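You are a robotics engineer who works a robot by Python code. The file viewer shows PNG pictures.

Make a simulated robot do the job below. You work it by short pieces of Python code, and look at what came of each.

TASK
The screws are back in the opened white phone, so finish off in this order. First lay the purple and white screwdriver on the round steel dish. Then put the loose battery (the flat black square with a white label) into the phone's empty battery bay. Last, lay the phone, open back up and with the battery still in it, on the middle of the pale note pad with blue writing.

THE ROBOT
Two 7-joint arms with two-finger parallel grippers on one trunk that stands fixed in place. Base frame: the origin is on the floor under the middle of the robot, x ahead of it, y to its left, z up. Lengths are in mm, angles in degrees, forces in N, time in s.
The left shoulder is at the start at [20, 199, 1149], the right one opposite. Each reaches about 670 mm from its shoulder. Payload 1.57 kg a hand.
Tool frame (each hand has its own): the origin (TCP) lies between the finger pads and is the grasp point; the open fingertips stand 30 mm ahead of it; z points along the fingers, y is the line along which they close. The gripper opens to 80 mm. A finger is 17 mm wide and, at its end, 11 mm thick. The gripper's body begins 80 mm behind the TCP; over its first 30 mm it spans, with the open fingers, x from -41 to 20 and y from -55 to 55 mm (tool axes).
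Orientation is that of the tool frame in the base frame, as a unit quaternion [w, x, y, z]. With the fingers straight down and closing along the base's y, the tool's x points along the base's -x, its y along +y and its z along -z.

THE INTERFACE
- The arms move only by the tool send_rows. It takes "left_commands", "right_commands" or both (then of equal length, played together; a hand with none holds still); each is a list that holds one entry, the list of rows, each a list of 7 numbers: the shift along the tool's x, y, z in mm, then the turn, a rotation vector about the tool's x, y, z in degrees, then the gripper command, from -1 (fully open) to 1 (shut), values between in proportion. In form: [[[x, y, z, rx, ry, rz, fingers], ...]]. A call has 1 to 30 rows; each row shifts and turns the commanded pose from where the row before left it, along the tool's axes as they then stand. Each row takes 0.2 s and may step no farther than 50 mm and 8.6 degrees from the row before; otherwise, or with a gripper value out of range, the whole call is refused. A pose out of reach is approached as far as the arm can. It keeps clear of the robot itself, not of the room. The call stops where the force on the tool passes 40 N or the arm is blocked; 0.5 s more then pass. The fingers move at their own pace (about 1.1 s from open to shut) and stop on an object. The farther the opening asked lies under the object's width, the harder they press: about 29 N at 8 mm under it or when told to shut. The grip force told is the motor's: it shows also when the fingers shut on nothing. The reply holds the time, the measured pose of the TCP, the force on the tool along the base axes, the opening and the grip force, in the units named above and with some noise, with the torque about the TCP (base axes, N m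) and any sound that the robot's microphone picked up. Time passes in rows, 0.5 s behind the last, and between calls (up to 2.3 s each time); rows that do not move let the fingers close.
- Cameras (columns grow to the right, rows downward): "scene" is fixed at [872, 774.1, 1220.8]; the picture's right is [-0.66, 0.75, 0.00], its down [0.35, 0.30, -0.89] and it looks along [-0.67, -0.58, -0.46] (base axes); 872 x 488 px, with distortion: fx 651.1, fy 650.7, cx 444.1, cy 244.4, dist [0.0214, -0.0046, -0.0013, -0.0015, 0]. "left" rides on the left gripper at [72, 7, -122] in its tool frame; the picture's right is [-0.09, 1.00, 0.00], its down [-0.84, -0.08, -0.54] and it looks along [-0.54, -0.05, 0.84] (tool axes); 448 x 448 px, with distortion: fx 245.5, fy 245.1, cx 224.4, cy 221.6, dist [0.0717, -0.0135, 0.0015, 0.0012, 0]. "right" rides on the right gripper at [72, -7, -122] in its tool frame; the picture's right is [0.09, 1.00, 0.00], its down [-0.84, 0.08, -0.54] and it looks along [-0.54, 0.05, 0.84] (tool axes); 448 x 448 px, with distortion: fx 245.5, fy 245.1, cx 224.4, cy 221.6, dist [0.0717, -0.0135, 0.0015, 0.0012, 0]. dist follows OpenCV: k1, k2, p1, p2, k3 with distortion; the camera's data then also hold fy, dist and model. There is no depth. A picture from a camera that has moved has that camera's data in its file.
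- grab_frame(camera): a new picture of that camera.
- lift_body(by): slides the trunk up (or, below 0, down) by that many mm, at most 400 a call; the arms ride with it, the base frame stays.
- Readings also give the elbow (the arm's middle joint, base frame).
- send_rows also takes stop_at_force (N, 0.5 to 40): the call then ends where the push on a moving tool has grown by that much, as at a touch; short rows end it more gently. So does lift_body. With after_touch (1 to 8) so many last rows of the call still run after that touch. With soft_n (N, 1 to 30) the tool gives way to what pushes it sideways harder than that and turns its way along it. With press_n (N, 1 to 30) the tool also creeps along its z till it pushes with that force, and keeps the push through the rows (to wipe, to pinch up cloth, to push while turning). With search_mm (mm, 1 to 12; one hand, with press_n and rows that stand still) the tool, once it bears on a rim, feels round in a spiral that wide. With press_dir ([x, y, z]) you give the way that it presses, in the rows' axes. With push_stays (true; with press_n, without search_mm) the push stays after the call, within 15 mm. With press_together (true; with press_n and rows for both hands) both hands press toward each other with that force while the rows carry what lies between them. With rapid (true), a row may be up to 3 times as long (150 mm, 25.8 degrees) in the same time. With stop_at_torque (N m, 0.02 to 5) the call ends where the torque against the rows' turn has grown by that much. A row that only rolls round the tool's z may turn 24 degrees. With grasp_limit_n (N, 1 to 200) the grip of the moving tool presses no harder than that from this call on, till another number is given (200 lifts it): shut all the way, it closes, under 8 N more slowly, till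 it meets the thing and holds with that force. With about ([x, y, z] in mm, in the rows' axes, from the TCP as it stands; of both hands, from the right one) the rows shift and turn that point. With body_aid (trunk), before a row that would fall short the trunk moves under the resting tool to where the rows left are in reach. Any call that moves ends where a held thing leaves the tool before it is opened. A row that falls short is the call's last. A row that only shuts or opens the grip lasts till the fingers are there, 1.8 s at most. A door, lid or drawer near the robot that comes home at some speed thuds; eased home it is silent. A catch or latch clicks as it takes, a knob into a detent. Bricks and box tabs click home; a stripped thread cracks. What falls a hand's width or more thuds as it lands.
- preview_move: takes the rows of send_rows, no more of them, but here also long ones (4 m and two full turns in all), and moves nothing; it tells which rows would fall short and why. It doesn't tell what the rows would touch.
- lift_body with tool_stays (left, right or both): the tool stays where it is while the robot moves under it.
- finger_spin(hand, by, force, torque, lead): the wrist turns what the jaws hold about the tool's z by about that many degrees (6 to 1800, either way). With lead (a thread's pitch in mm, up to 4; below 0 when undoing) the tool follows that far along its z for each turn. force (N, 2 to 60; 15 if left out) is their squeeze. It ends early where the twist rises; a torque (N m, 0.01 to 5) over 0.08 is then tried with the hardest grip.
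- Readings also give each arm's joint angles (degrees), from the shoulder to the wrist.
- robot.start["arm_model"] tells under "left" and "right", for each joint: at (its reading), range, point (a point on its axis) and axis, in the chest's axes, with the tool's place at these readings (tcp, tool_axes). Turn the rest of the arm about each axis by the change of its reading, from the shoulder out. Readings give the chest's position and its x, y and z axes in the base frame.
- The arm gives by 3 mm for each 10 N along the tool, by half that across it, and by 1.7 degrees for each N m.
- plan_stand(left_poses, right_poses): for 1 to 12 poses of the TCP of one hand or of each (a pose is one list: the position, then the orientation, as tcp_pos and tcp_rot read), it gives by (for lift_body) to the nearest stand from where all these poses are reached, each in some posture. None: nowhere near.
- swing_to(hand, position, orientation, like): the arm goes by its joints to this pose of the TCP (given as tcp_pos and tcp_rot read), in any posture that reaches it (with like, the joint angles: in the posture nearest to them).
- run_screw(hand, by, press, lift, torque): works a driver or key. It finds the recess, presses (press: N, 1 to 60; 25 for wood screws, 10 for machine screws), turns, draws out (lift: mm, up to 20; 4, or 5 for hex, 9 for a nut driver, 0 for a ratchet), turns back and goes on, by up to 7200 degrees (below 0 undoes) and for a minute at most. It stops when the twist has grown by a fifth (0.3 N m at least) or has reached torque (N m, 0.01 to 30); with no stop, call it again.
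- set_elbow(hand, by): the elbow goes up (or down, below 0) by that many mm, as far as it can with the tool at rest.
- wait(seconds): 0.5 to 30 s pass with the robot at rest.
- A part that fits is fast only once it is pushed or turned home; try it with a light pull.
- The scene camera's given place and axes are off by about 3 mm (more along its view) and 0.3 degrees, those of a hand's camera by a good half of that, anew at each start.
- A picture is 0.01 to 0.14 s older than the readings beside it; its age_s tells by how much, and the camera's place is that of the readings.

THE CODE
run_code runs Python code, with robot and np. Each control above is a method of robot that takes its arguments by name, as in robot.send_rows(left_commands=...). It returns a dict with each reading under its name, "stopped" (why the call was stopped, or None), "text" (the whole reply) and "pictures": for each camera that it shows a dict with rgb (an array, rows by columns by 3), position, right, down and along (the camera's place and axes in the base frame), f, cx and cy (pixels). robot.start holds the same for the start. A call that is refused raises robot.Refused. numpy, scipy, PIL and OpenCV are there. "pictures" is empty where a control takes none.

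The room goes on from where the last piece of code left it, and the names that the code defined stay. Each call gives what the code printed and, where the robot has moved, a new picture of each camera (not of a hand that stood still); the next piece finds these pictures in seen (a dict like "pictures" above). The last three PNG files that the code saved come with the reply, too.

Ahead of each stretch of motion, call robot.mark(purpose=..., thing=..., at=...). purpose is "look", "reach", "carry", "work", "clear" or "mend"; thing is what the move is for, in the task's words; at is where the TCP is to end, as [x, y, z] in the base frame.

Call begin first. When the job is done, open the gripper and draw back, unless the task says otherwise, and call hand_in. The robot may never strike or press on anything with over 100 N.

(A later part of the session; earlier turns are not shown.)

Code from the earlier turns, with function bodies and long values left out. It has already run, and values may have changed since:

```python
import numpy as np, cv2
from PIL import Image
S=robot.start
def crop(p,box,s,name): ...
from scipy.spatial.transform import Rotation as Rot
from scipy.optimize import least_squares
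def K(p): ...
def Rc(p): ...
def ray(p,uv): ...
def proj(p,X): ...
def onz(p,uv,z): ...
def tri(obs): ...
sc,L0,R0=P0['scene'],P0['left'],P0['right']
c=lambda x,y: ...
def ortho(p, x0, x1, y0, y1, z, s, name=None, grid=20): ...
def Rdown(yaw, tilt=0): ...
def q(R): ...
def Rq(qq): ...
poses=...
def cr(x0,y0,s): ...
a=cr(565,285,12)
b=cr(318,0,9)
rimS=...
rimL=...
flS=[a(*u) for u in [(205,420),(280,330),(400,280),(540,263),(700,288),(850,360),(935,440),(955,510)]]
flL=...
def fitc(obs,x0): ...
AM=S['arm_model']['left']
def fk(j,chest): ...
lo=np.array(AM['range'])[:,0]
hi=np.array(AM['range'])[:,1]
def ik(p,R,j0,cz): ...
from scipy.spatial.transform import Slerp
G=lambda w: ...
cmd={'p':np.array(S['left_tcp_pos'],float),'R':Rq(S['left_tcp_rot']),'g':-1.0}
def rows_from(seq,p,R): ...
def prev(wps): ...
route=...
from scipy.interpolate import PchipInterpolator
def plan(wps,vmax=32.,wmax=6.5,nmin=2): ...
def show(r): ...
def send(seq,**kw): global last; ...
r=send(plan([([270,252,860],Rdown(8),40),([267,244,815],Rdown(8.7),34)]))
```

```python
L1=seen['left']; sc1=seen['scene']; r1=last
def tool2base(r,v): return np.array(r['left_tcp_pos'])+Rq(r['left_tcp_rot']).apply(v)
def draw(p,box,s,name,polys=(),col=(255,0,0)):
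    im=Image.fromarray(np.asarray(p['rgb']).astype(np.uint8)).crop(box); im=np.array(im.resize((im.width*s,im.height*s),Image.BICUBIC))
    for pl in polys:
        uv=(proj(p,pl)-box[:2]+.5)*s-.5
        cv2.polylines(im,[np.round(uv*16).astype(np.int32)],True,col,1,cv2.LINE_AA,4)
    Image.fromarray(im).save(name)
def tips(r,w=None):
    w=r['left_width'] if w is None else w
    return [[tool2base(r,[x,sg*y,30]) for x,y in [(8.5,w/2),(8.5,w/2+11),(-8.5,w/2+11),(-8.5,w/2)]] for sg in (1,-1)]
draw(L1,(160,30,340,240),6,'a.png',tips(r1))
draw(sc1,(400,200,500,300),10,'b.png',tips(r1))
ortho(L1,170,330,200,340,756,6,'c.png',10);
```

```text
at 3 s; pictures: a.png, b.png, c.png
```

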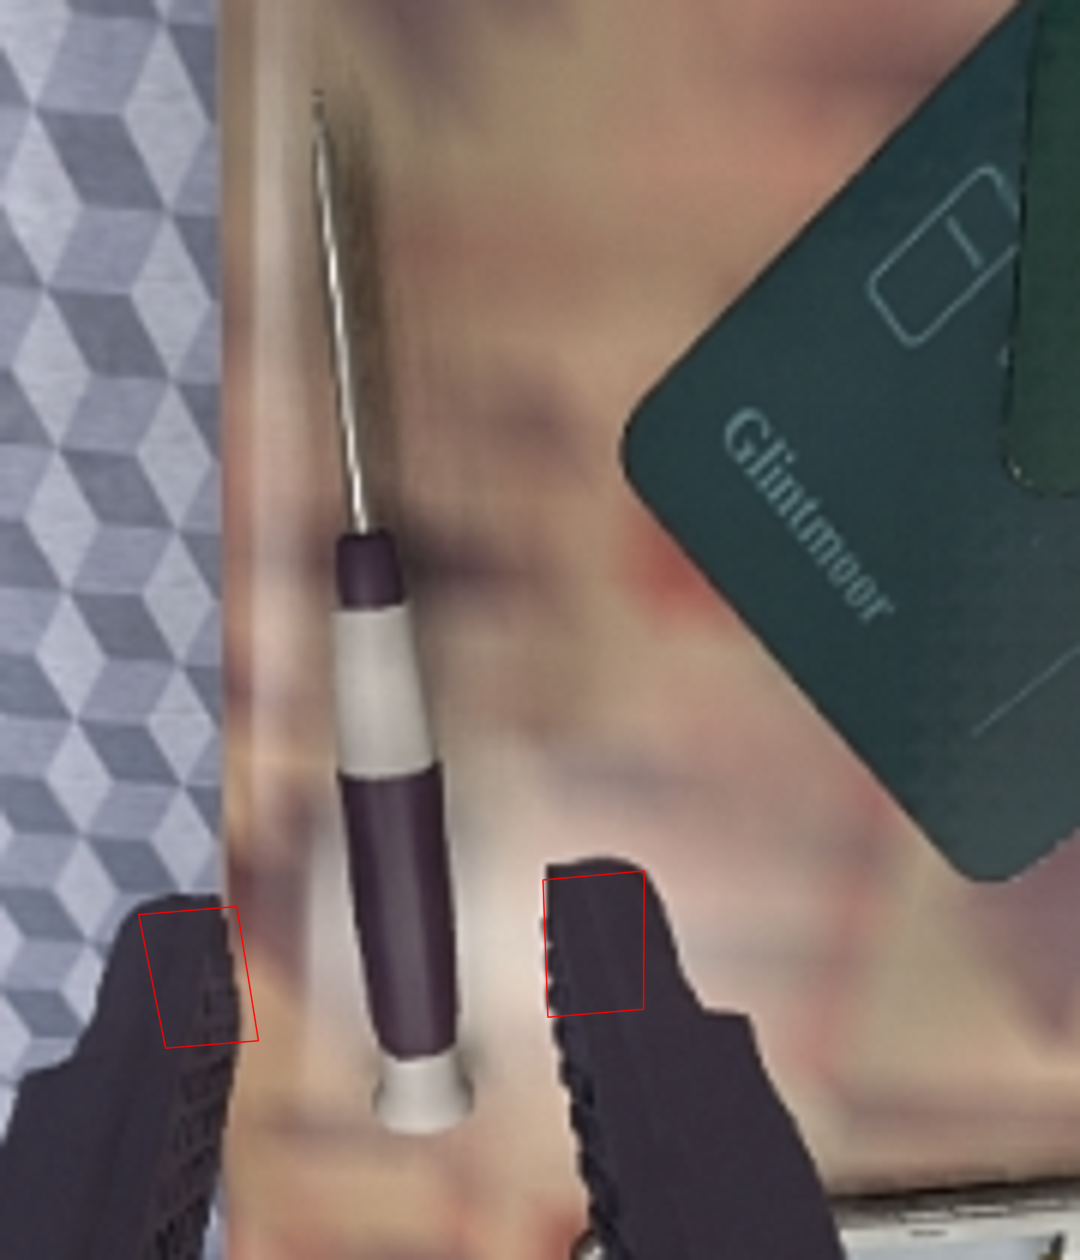

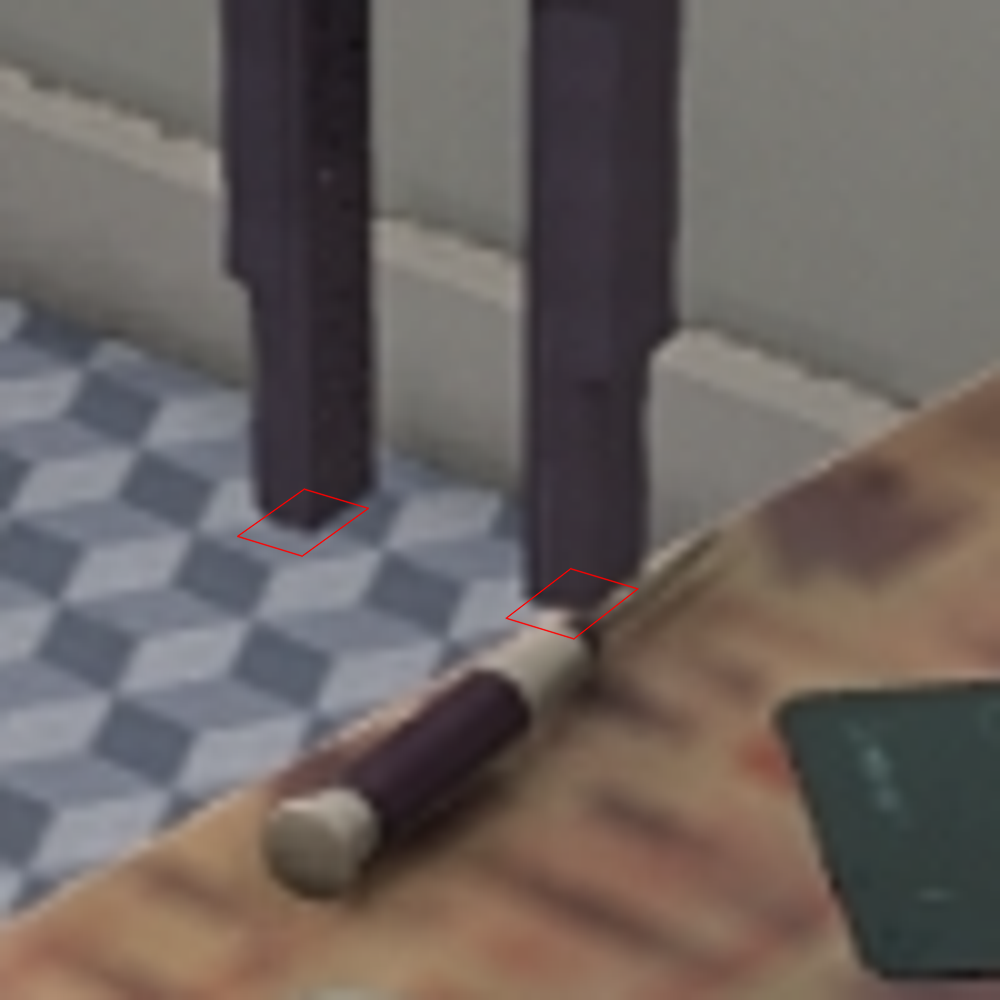

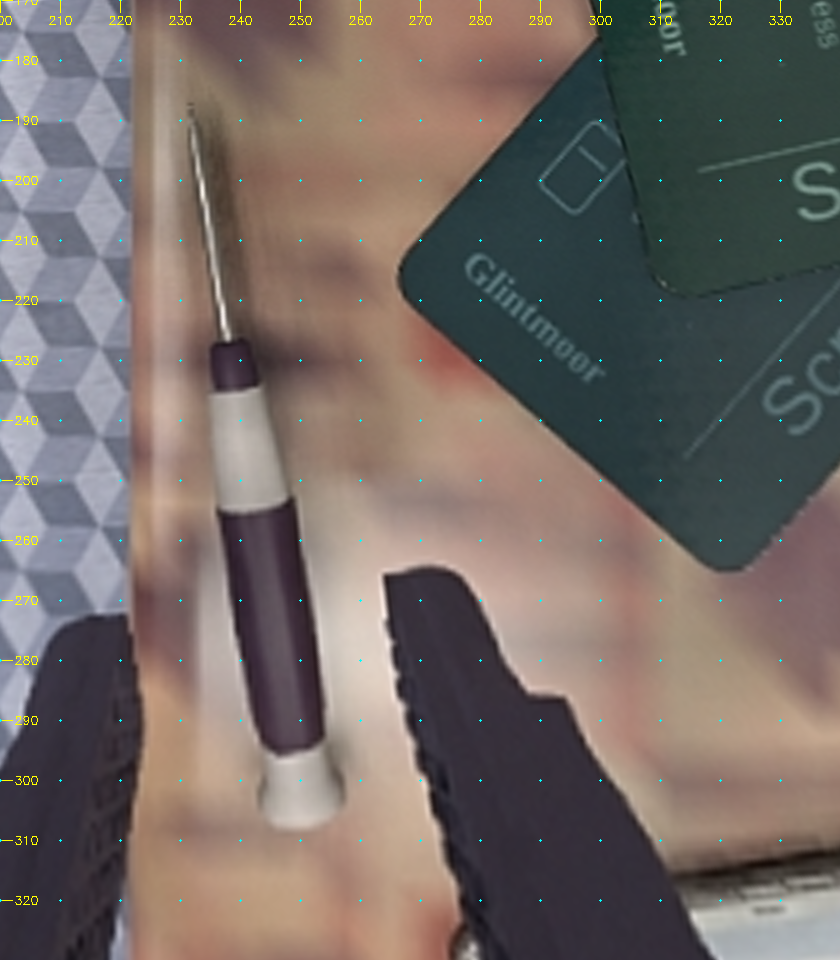

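```python
def gray(im): 
    g=im.astype(np.float32); return g
def ncc_h(pA,pB,box,zs,s=2):
    out=[]
    for z in zs:
        A=ortho(pA,*box,z,s,grid=0).astype(np.float32); B=ortho(pB,*box,z,s,grid=0).astype(np.float32)
        A=cv2.GaussianBlur(A,(0,0),1.5)-cv2.GaussianBlur(A,(0,0),12); B=cv2.GaussianBlur(B,(0,0),1.5)-cv2.GaussianBlur(B,(0,0),12)
        out.append((A*B).sum()/np.sqrt((A*A).sum()*(B*B).sum()))
    i=int(np.argmax(out)); return zs[i],round(float(out[i]),3)
zs=np.arange(742,760,.5)
for nm,box in {'cloth':(255,298,335,420),'green':(190,270,260,330),'green2':(170,220,310,400)}.items():
    print(nm,'L0-L1',ncc_h(L0,L1,box,zs),'sc-L1',ncc_h(sc,L1,box,zs),'sc-L0',ncc_h(sc,L0,box,zs),'R0-L1',ncc_h(R0,L1,box,zs))
```

```text
cloth L0-L1 (np.float64(748.0), 0.709) sc-L1 (np.float64(751.0), 0.627) sc-L0 (np.float64(751.0), 0.94) R0-L1 (np.float64(742.5), 0.128)
green L0-L1 (np.float64(749.5), 0.848) sc-L1 (np.float64(751.5), 0.755) sc-L0 (np.float64(751.5), 0.939) R0-L1 (np.float64(742.0), 0.813)
code9:9: RuntimeWarning: invalid value encountered in scalar divide
  out.append((A*B).sum()/np.sqrt((A*A).sum()*(B*B).sum()))
green2 L0-L1 (np.float64(752.5), 0.538) sc-L1 (np.float64(752.0), 0.38) sc-L0 (np.float64(752.0), 0.661) R0-L1 (np.float64(747.0), nan)
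at 3 s; pictures: none, as the robot has not moved
```

```python
r=send(plan([([267.5,244.6,781],Rdown(8.7),30)],vmax=12),stop_at_force=6)
if not r['stopped']:
    r=send([(cmd['p'],cmd['R'],G(0))],grasp_limit_n=15)
```

```text
t 5.0 stop None pos [269.1, 244.6, 782.1] yaw/pitch/roll [8.49, 0.23, 0.02] cmd [267.5, 244.6, 781.0] F [-0.1, 0.4, -0.2] T [-0.01, -0.01, -0.02] w 29.9 gf 0.1
  joints [27.2, 57.0, -51.7, 113.1, 55.6, -84.9, 54.9] elbow [102.7, 387.6, 1026.1] chest [0.9, 0.6, 1149.3]
t 6.2 stop None pos [269.2, 244.6, 782.1] yaw/pitch/roll [8.49, 0.23, 0.02] cmd [267.5, 244.6, 781.0] F [-0.2, 0.7, -0.2] T [0.02, 0.01, 0.0] w 12.7 gf 14.1
  joints [27.2, 57.0, -51.8, 113.1, 55.6, -85.0, 55.0] elbow [102.7, 387.6, 1026.1] chest [0.9, 0.6, 1149.3]
at 6 s; pictures: scene, left
```

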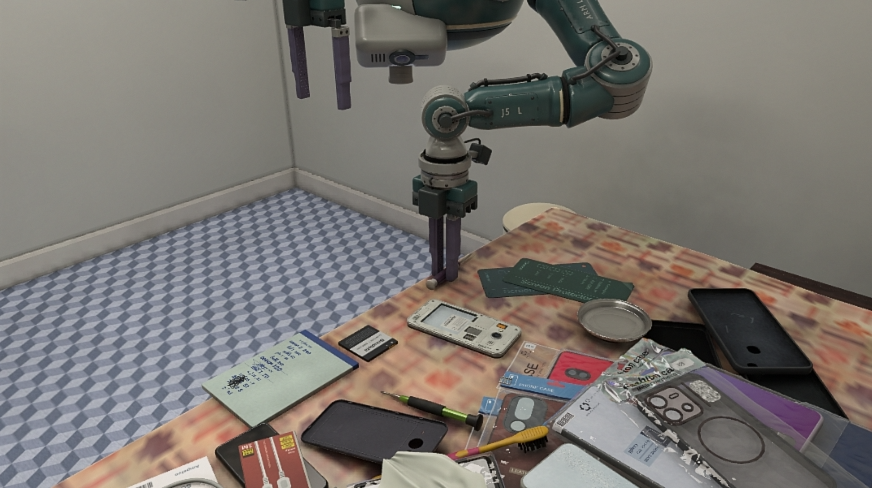

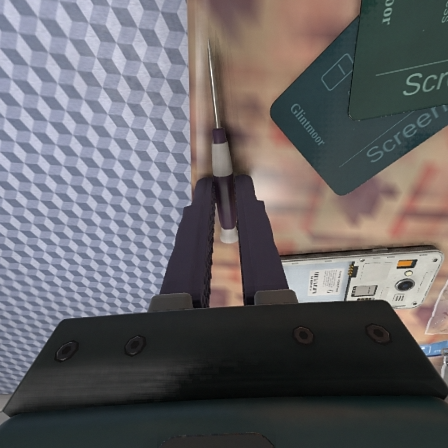

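```python
L2=seen['left']; r2=last
robot.mark(purpose='carry',thing='purple and white screwdriver',at=[227,490,798])
r=send(plan([([267,250,815],Rdown(8.7),0),([258,310,845],Rdown(8.7,-1),0),([233,455,845],Rdown(8.7,-3.5),0),([227,490,820],Rdown(8.7,-4),0)]))
```

```text
t 8.9 stop None pos [225.8, 490.5, 821.3] yaw/pitch/roll [8.73, 3.88, 0.3] cmd [227.0, 490.0, 820.0] F [-0.5, 0.6, -0.7] T [-0.01, 0.01, -0.01] w 12.7 gf 14.4
  joints [18.5, 87.3, -44.7, 80.6, 91.6, -67.7, 0.3] elbow [46.1, 438.2, 1127.1] chest [0.9, 0.6, 1149.3]
at 9 s; pictures: scene, left
```

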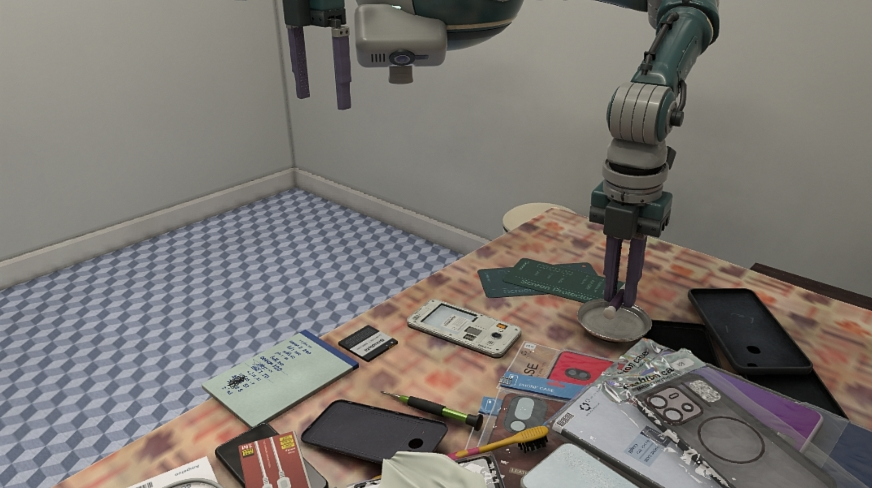

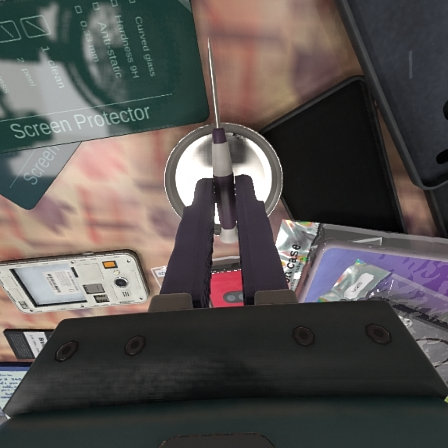

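```python
L3=seen['left']; r3=last; sc3=seen['scene']
th=np.linspace(0,2*np.pi,60)
circ=lambda c,rad,z: np.c_[c[0]+rad*np.cos(th),c[1]+rad*np.sin(th),np.full(60,z)]
draw(L3,(150,100,300,260),7,'a.png',[circ((227.3,489.3),44.8,770.6),circ((227.5,490),36.9,763.5)])
draw(sc3,(565,260,665,355),10,'b.png',[circ((227.3,489.3),44.8,770.6)])
```

```text
at 9 s; pictures: a.png, b.png
```

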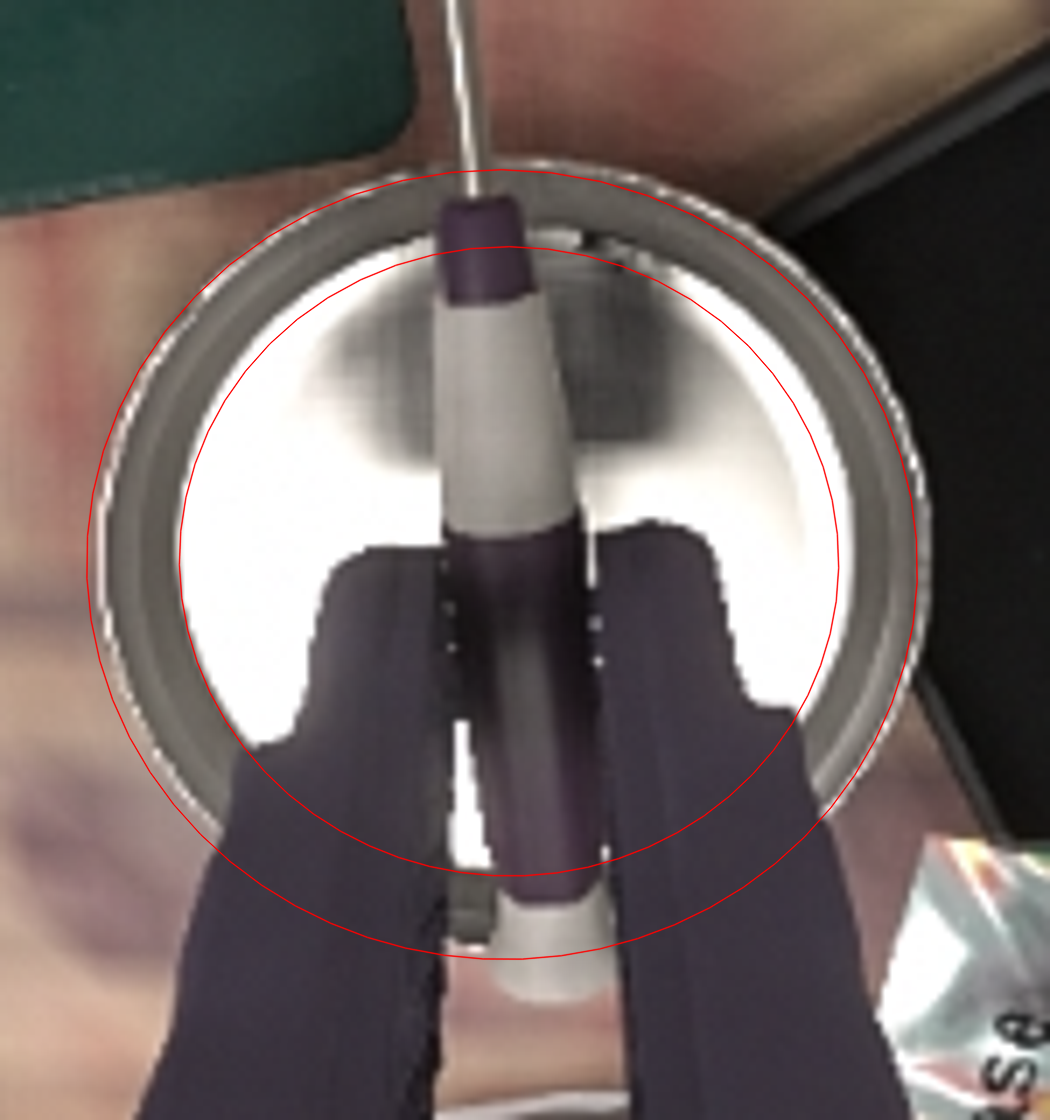

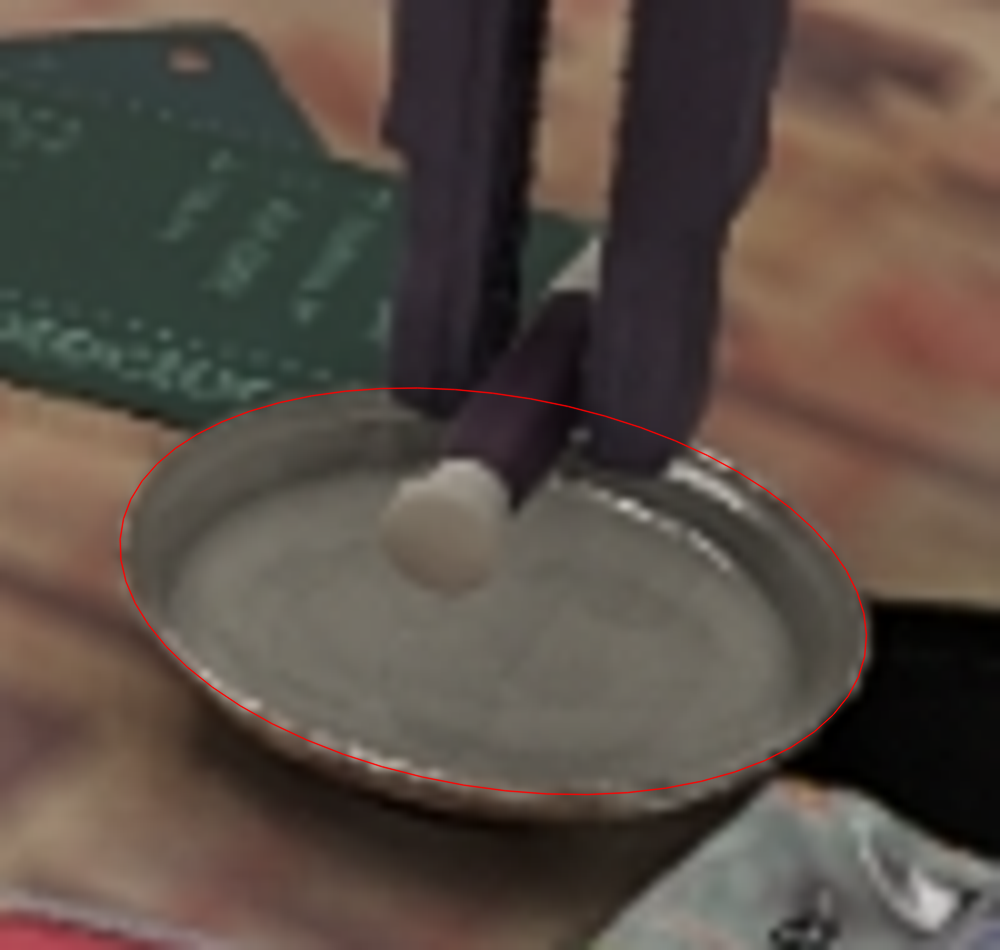

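```python
R_=cmd['R']
seq=[(np.array([226.7,490.5,z]),R_,1.0) for z in (815,810,805,802,800,798.5,797,795.5,794,792.5)]
r=send(seq,stop_at_force=2.5)
print(r['text'][:400])
```

```text
t 11.1 stop stopped in row 9 (left hand): the force on the tool changed by as much as was asked; the commanded pose now lies on the row's line, as far along as the tool got pos [227.0, 491.4, 798.0] yaw/pitch/roll [8.73, 4.0, 0.31] cmd [227.0, 491.4, 798.0] F [0.1, 0.4, -0.9] T [-0.03, -0.02, -0.03] w 12.7 gf 13.6
  joints [18.3, 82.8, -45.1, 76.2, 89.0, -66.5, -0.9] elbow [50.4, 433.6, 1107.7] chest [0.9, 0.6, 1149.3]
t: 11.1
left_tcp_pos: [227.0, 491.4, 798.0]
left_tcp_rot: [-0.035, -0.076, 0.997, 0.0]
left_ft_force: [0.1, 0.4, -0.9]
left_ft_torque: [-0.03, -0.02, -0.03]
left_width: 12.7
left_grip_force: 13.6
left_joint angles: [18.3, 82.8, -45.1, 76.2, 89.0, -66.5, -0.9]
left_elbow: [50.4, 433.6, 1107.7]
right_tcp_pos: [292.3, 35.0, 1001.2]
right_tcp_rot: [0.0, 0.0, 1.0, 0.0]
right_ft_force: [0.0, 0.1, -0.7]
at 11 s; pictures: scene, left
```

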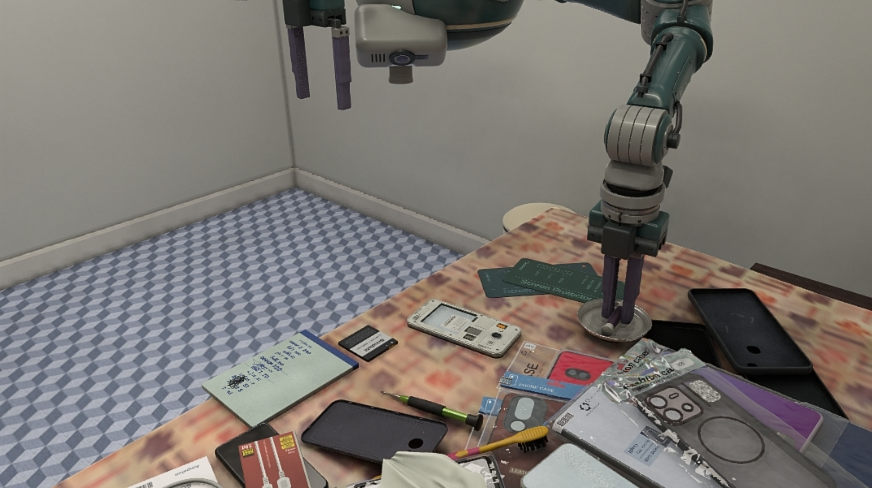

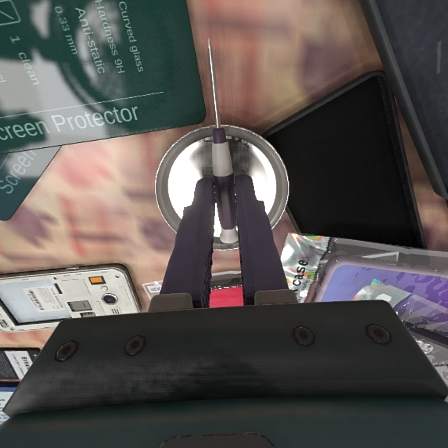

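```python
cmd['R']=R_; cmd['p']=np.array([226.7,490.5,797.3])
robot.mark(purpose='clear',thing='purple and white screwdriver',at=[230,486,835])
r=send([(cmd['p'],R_,G(26))])
robot.mark(purpose='reach',thing='battery',at=[445,279,781])
r=send(plan([([227,490,822],R_,26),([250,455,845],Rdown(8.7,-3),40),([320,350,835],Rdown(9,0),66),([345,323,820],Rdown(9,0),68)]))
```

```text
t 11.9 stop None pos [227.1, 491.4, 798.0] yaw/pitch/roll [8.73, 4.0, 0.31] cmd [226.7, 490.5, 797.3] F [-0.8, 0.3, 0.0] T [0.0, -0.01, 0.01] w 25.4 gf 0.1
  joints [18.3, 82.8, -45.1, 76.2, 89.0, -66.5, -0.9] elbow [50.4, 433.6, 1107.7] chest [0.9, 0.6, 1149.3]
t 14.6 stop None pos [345.0, 322.4, 820.3] yaw/pitch/roll [8.95, -0.11, -0.01] cmd [345.0, 323.0, 820.0] F [-0.4, -0.5, 0.5] T [0.02, 0.01, 0.0] w 67.5 gf 0.1
  joints [39.3, 54.6, -44.4, 87.9, 63.3, -89.7, 31.1] elbow [131.4, 382.2, 1043.7] chest [0.9, 0.6, 1149.3]
at 15 s; pictures: scene, left
```

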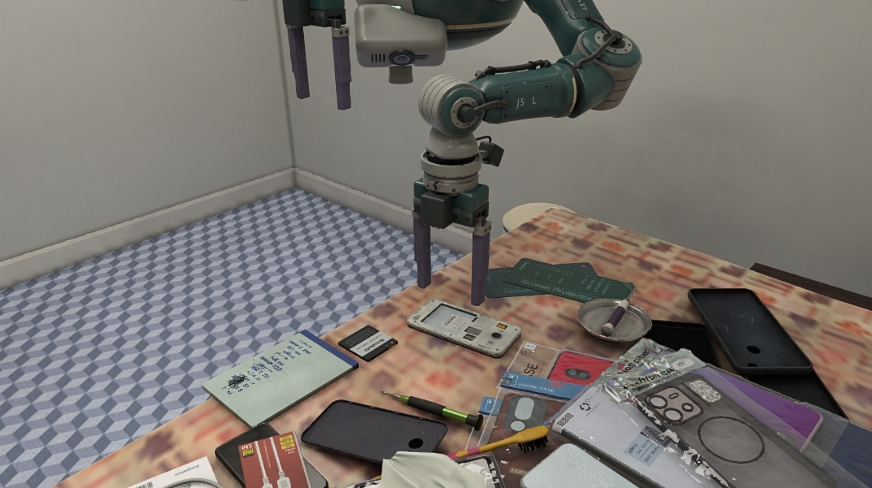

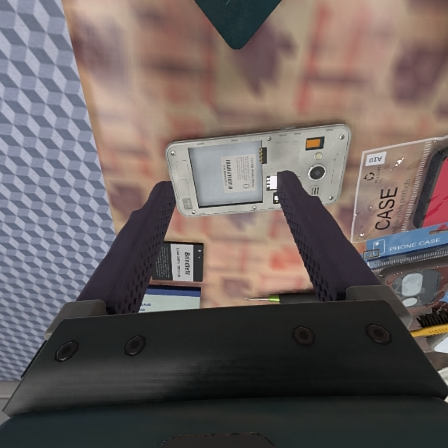

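```python
def stack(cam,n=6):
    ps=[robot.grab_frame(camera=cam)['pictures'][cam] for _ in range(n)]
    p=dict(ps[0]); p['rgb']=np.mean([np.asarray(x['rgb'],float) for x in ps],0).round().astype(np.uint8)
    for k in ('position','right','down','along'): p[k]=np.mean([x[k] for x in ps],0)
    print(cam,'pos spread',np.ptp([x['position'] for x in ps],axis=0))
    return p
L4=stack('left'); r4=last; sc4=stack('scene')
draw(L4,(155,110,360,230),7,'a.png')
draw(sc4,(330,285,530,370),7,'b.png')
ortho(L4,295,400,265,425,759,8,'c.png',10);
```

```text
left pos spread [0. 0. 0.]
scene pos spread [0. 0. 0.]
at 15 s; pictures: a.png, b.png, c.png
```

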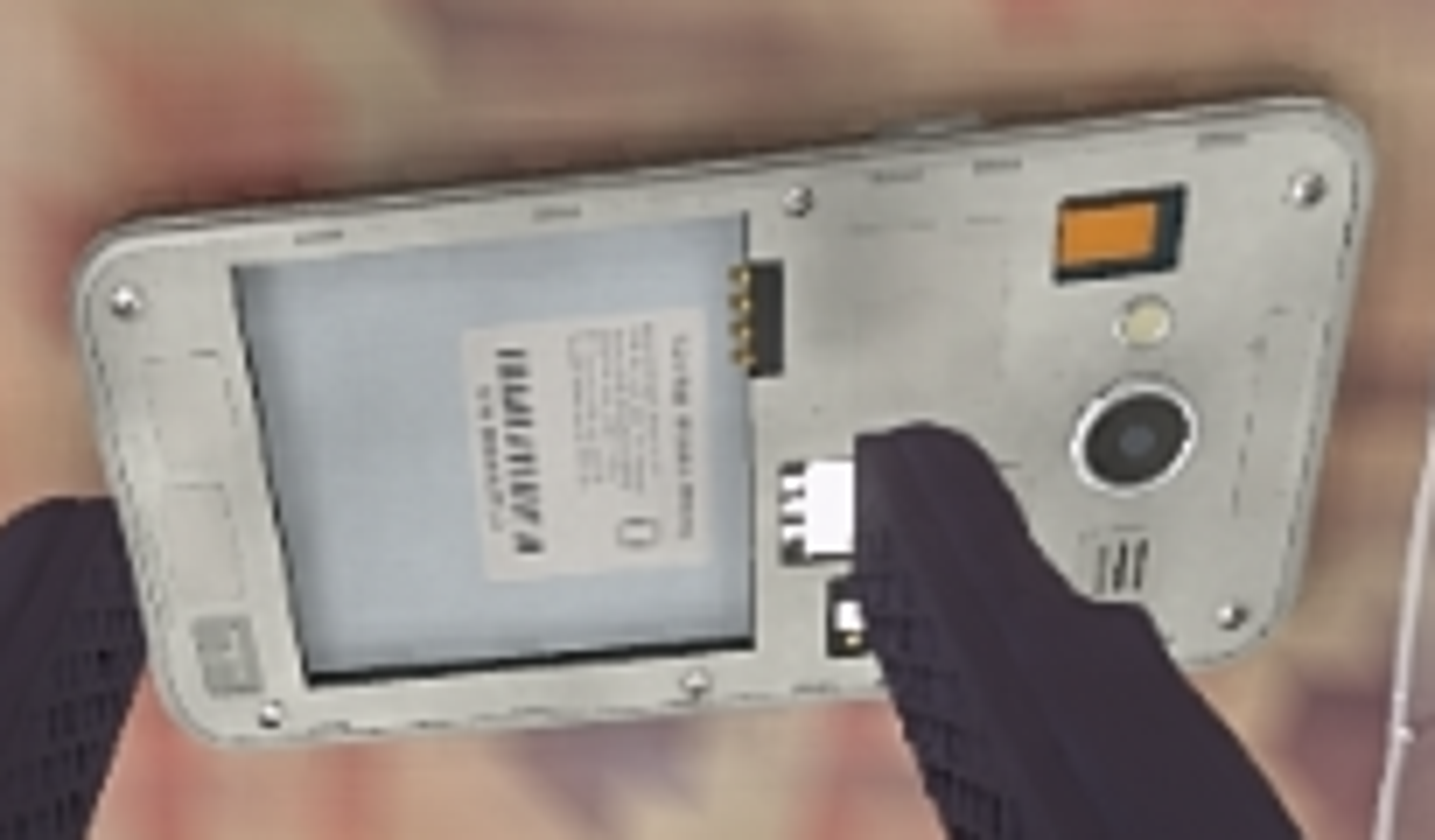

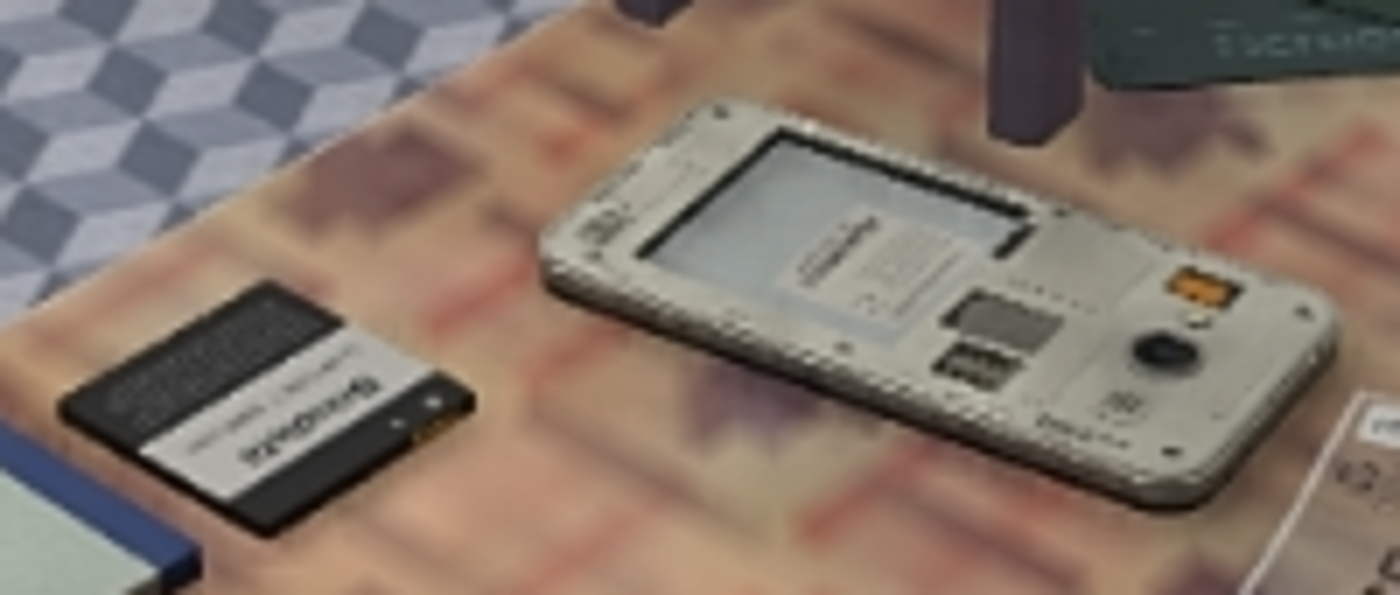

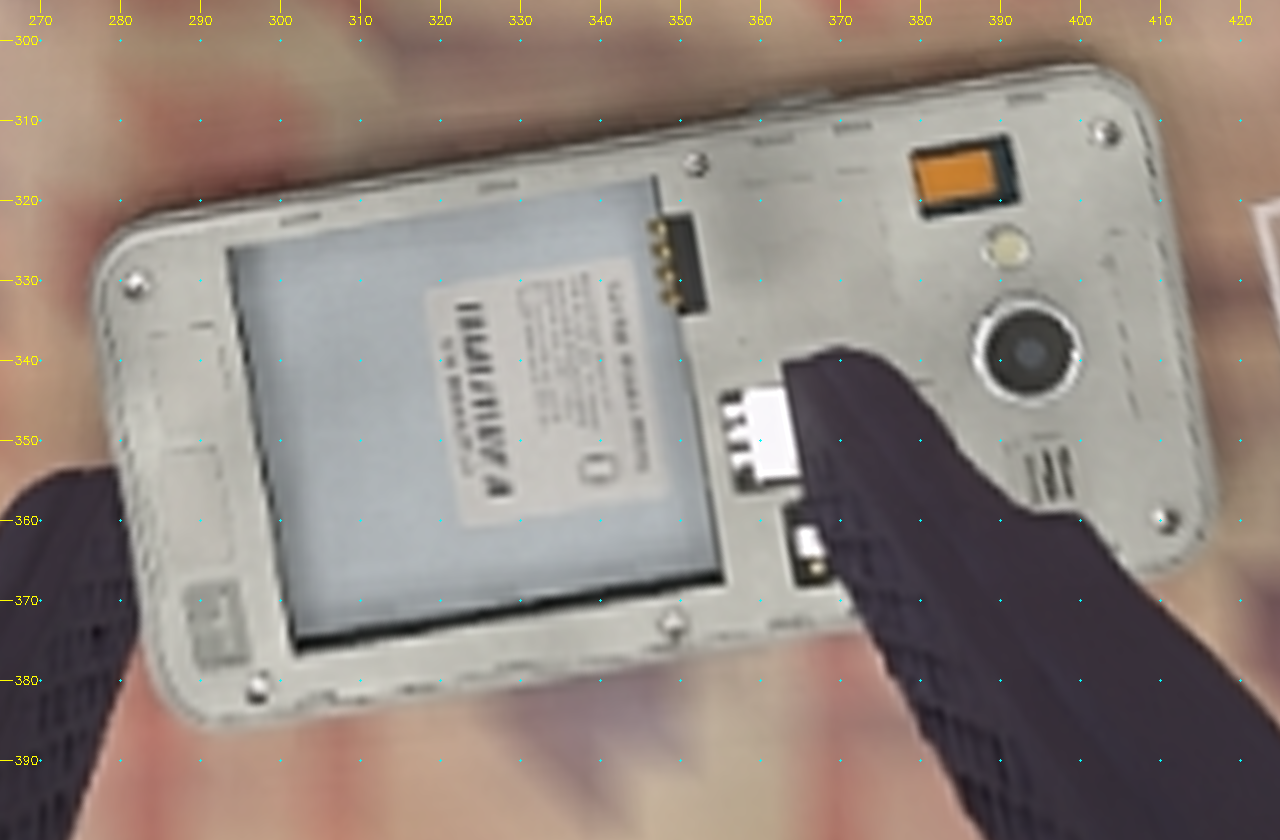

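```python
r=send(plan([([420,290,817],Rdown(2),68),([446,279,805],Rdown(0),68)]))
L5=stack('left'); r5=last
draw(L5,(150,110,300,230),9,'a.png',tips(r5))
ortho(L5,405,490,235,325,754,12,'c.png',10);
```

```text
t 16.2 stop None pos [444.1, 280.9, 806.7] yaw/pitch/roll [-0.11, 0.23, -0.11] cmd [446.0, 279.0, 805.0] F [0.1, -0.2, -0.4] T [0.01, 0.0, 0.0] w 68.4 gf 0.0
  joints [61.8, 24.3, -51.5, 36.1, 54.8, -83.7, 4.8] elbow [225.5, 279.8, 1056.4] chest [1.0, 0.6, 1149.3]
left pos spread [0. 0. 0.]
at 16 s; pictures: scene, left, a.png, c.png
```

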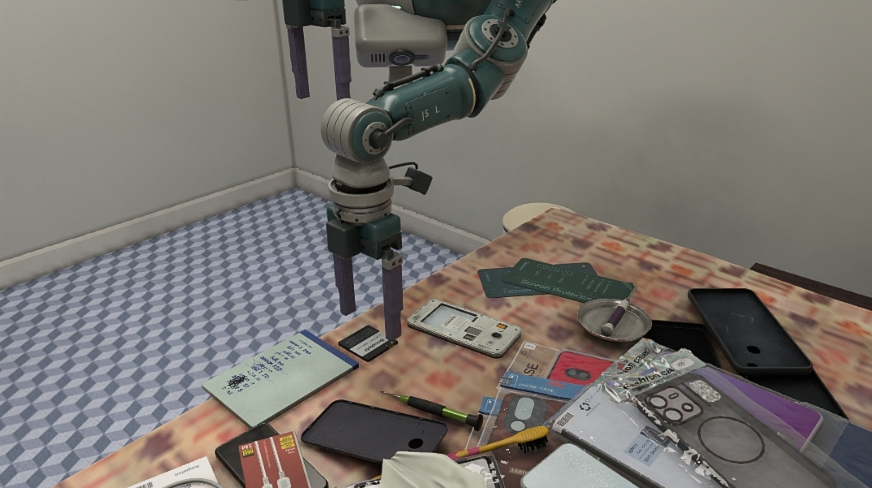

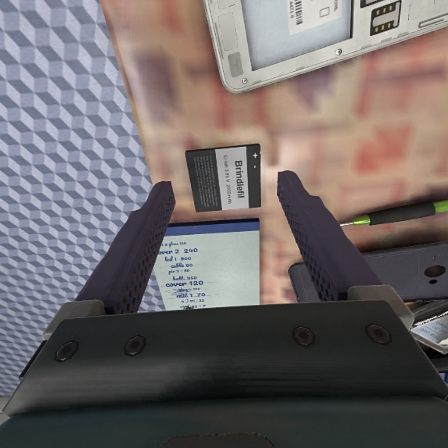

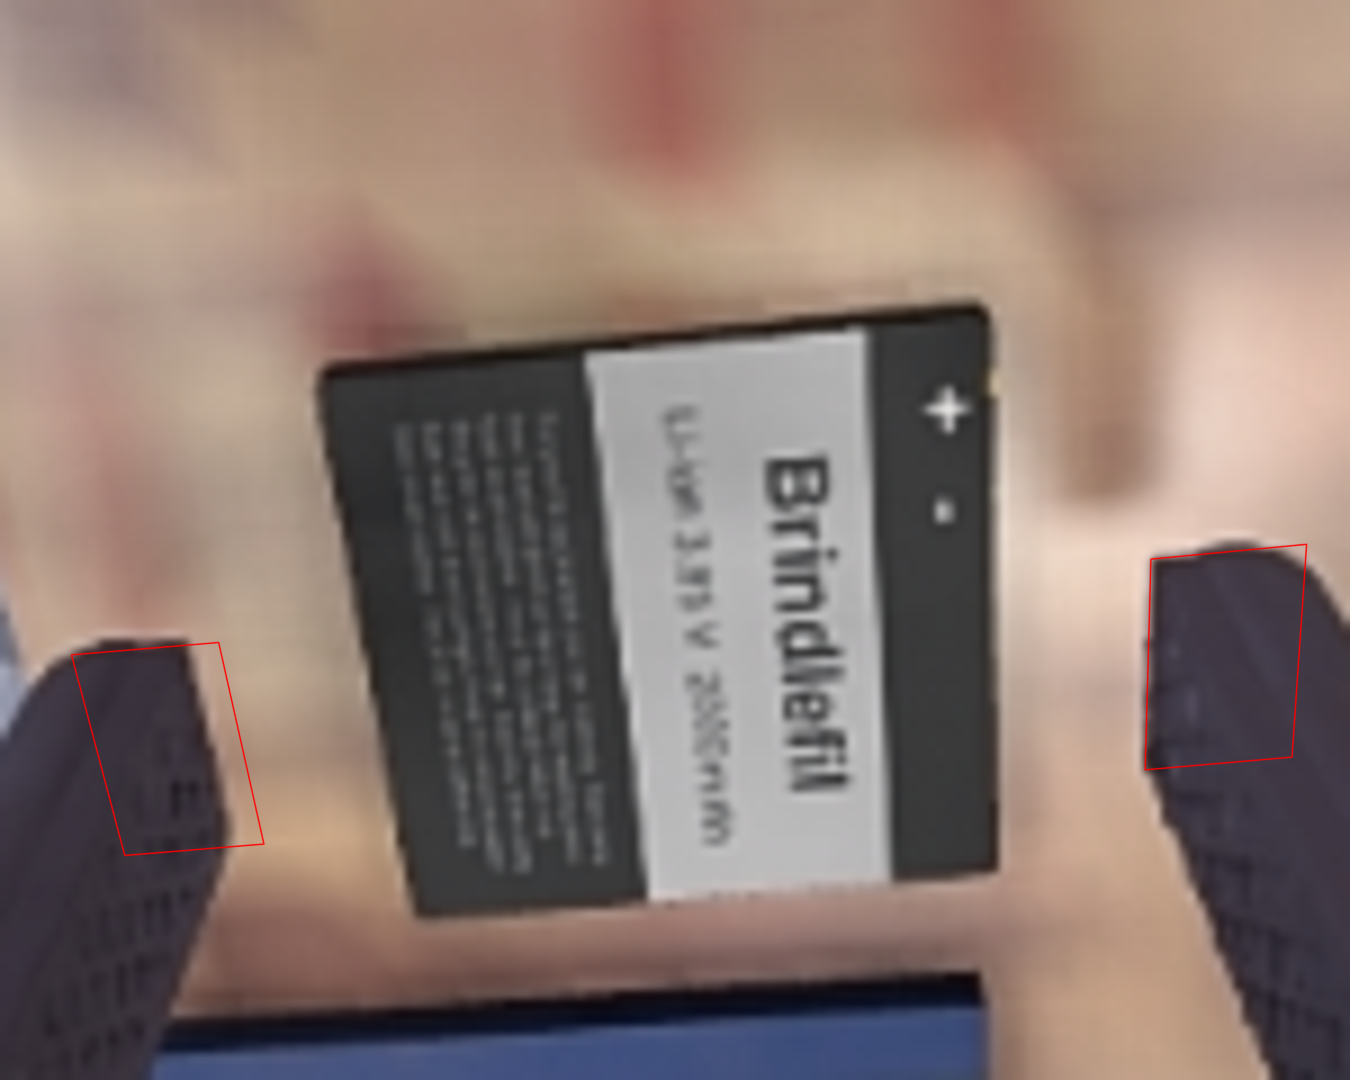

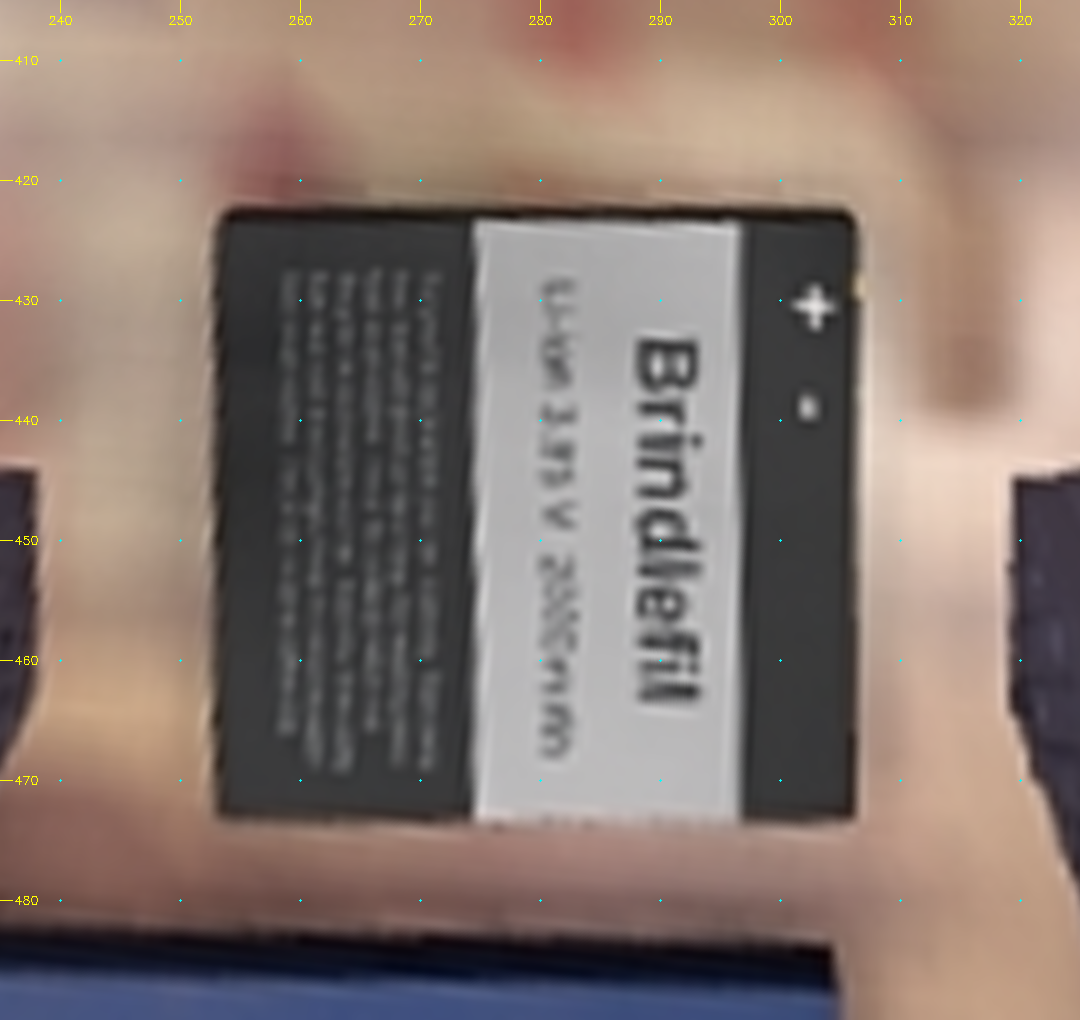

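```python
R_=Rdown(-0.1)
seq=[(np.array([x,279.4,z]),R_,G(w)) for x,z,w in ((448,800,66),(449.3,795,64),(449.5,790,63),(449.5,786,63),(449.5,783.5,63),(449.5,782,63),(449.5,781,63),(449.5,780,63),(449.5,779,63),(449.5,778,63),(449.5,777,63),(449.5,776,63))]
print(robot.preview_move(left_commands=[rows_from(seq,cmd['p'],cmd['R'])])['text'])
r=send(seq,stop_at_force=2.5)
```

```text
left hand would fall short: row 11 (row 11: the arm is stretched; short by 3.0 mm and 0.0 degrees; the last pose is in reach with the trunk moved by -50.0 mm; with body_aid the robot looks for a place from which the rows are in reach)
t 19.3 stop stopped in row 12 (left hand): the force on the tool changed by as much as was asked; the commanded pose now lies on the row's line, as far along as the tool got pos [447.5, 279.5, 780.3] yaw/pitch/roll [-0.34, 0.0, 0.23] cmd [447.5, 279.5, 780.3] F [-0.8, 1.2, -0.1] T [0.03, 0.0, 0.02] w 62.5 gf 0.0
  joints [65.9, 14.6, -51.5, 12.3, 54.1, -73.7, -5.3] elbow [242.7, 238.6, 1065.3] chest [-0.8, 1.2, 1147.3]
at 19 s; pictures: scene, left
```

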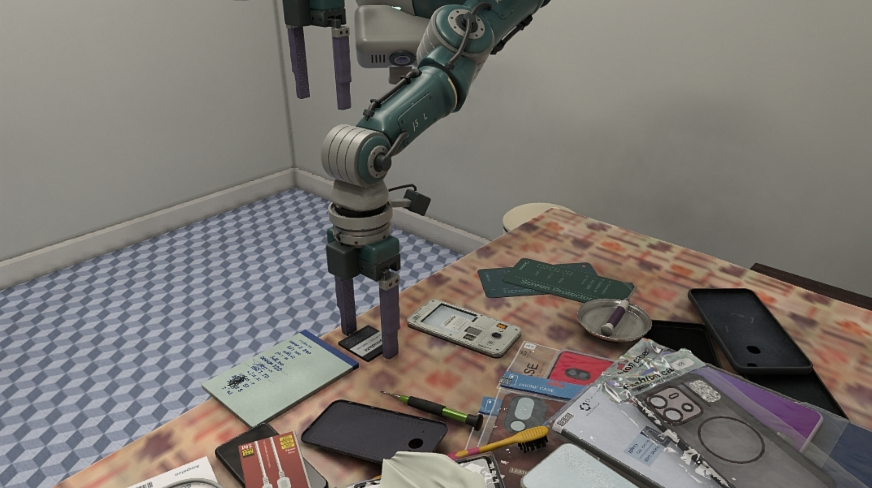

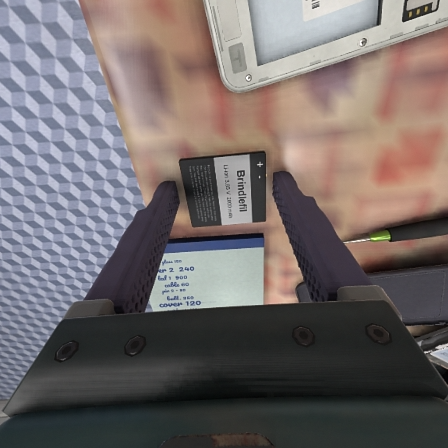

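```python
print(last['text'])
L6=stack('left'); r6=last; sc6=stack('scene')
draw(L6,(150,125,300,245),9,'a.png',tips(r6))
draw(sc6,(325,305,415,375),14,'b.png',tips(r6))
ortho(L6,405,490,235,325,754,12,'c.png',10);
```

```text
t: 19.3
left_tcp_pos: [447.5, 279.5, 780.3]
left_tcp_rot: [0.0, 0.003, 1.0, 0.002]
left_ft_force: [-0.8, 1.2, -0.1]
left_ft_torque: [0.03, 0.0, 0.02]
left_width: 62.5
left_grip_force: 0.0
left_joint angles: [65.9, 14.6, -51.5, 12.3, 54.1, -73.7, -5.3]
left_elbow: [242.7, 238.6, 1065.3]
right_tcp_pos: [292.3, 35.0, 1001.3]
right_tcp_rot: [0.0, 0.0, 1.0, 0.0]
right_ft_force: [-0.1, 0.1, -0.5]
right_ft_torque: [0.03, -0.02, 0.02]
right_width: 80.0
right_grip_force: 0.0
right_joint angles: [84.7, -0.8, -69.1, 89.0, -96.0, 110.8, -92.3]
right_elbow: [258.8, -168.6, 1135.8]
left joints allow a turn about the tool's z of: [170.0, -180.0]
trunk travel left (down, up): [-524.0, 716.0]
chest position: [-0.8, 1.2, 1147.3]
chest axes: [[1.0, 0.0, 0.0], [0.0, 1.0, 0.0], [0.0, 0.0, 1.0]]
stopped in row 12 (left hand): the force on the tool changed by as much as was asked; the commanded pose now lies on the row's line, as far along as the tool got
left pos spread [0. 0. 0.]
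scene pos spread [0. 0. 0.]
at 19 s; pictures: a.png, b.png, c.png
```

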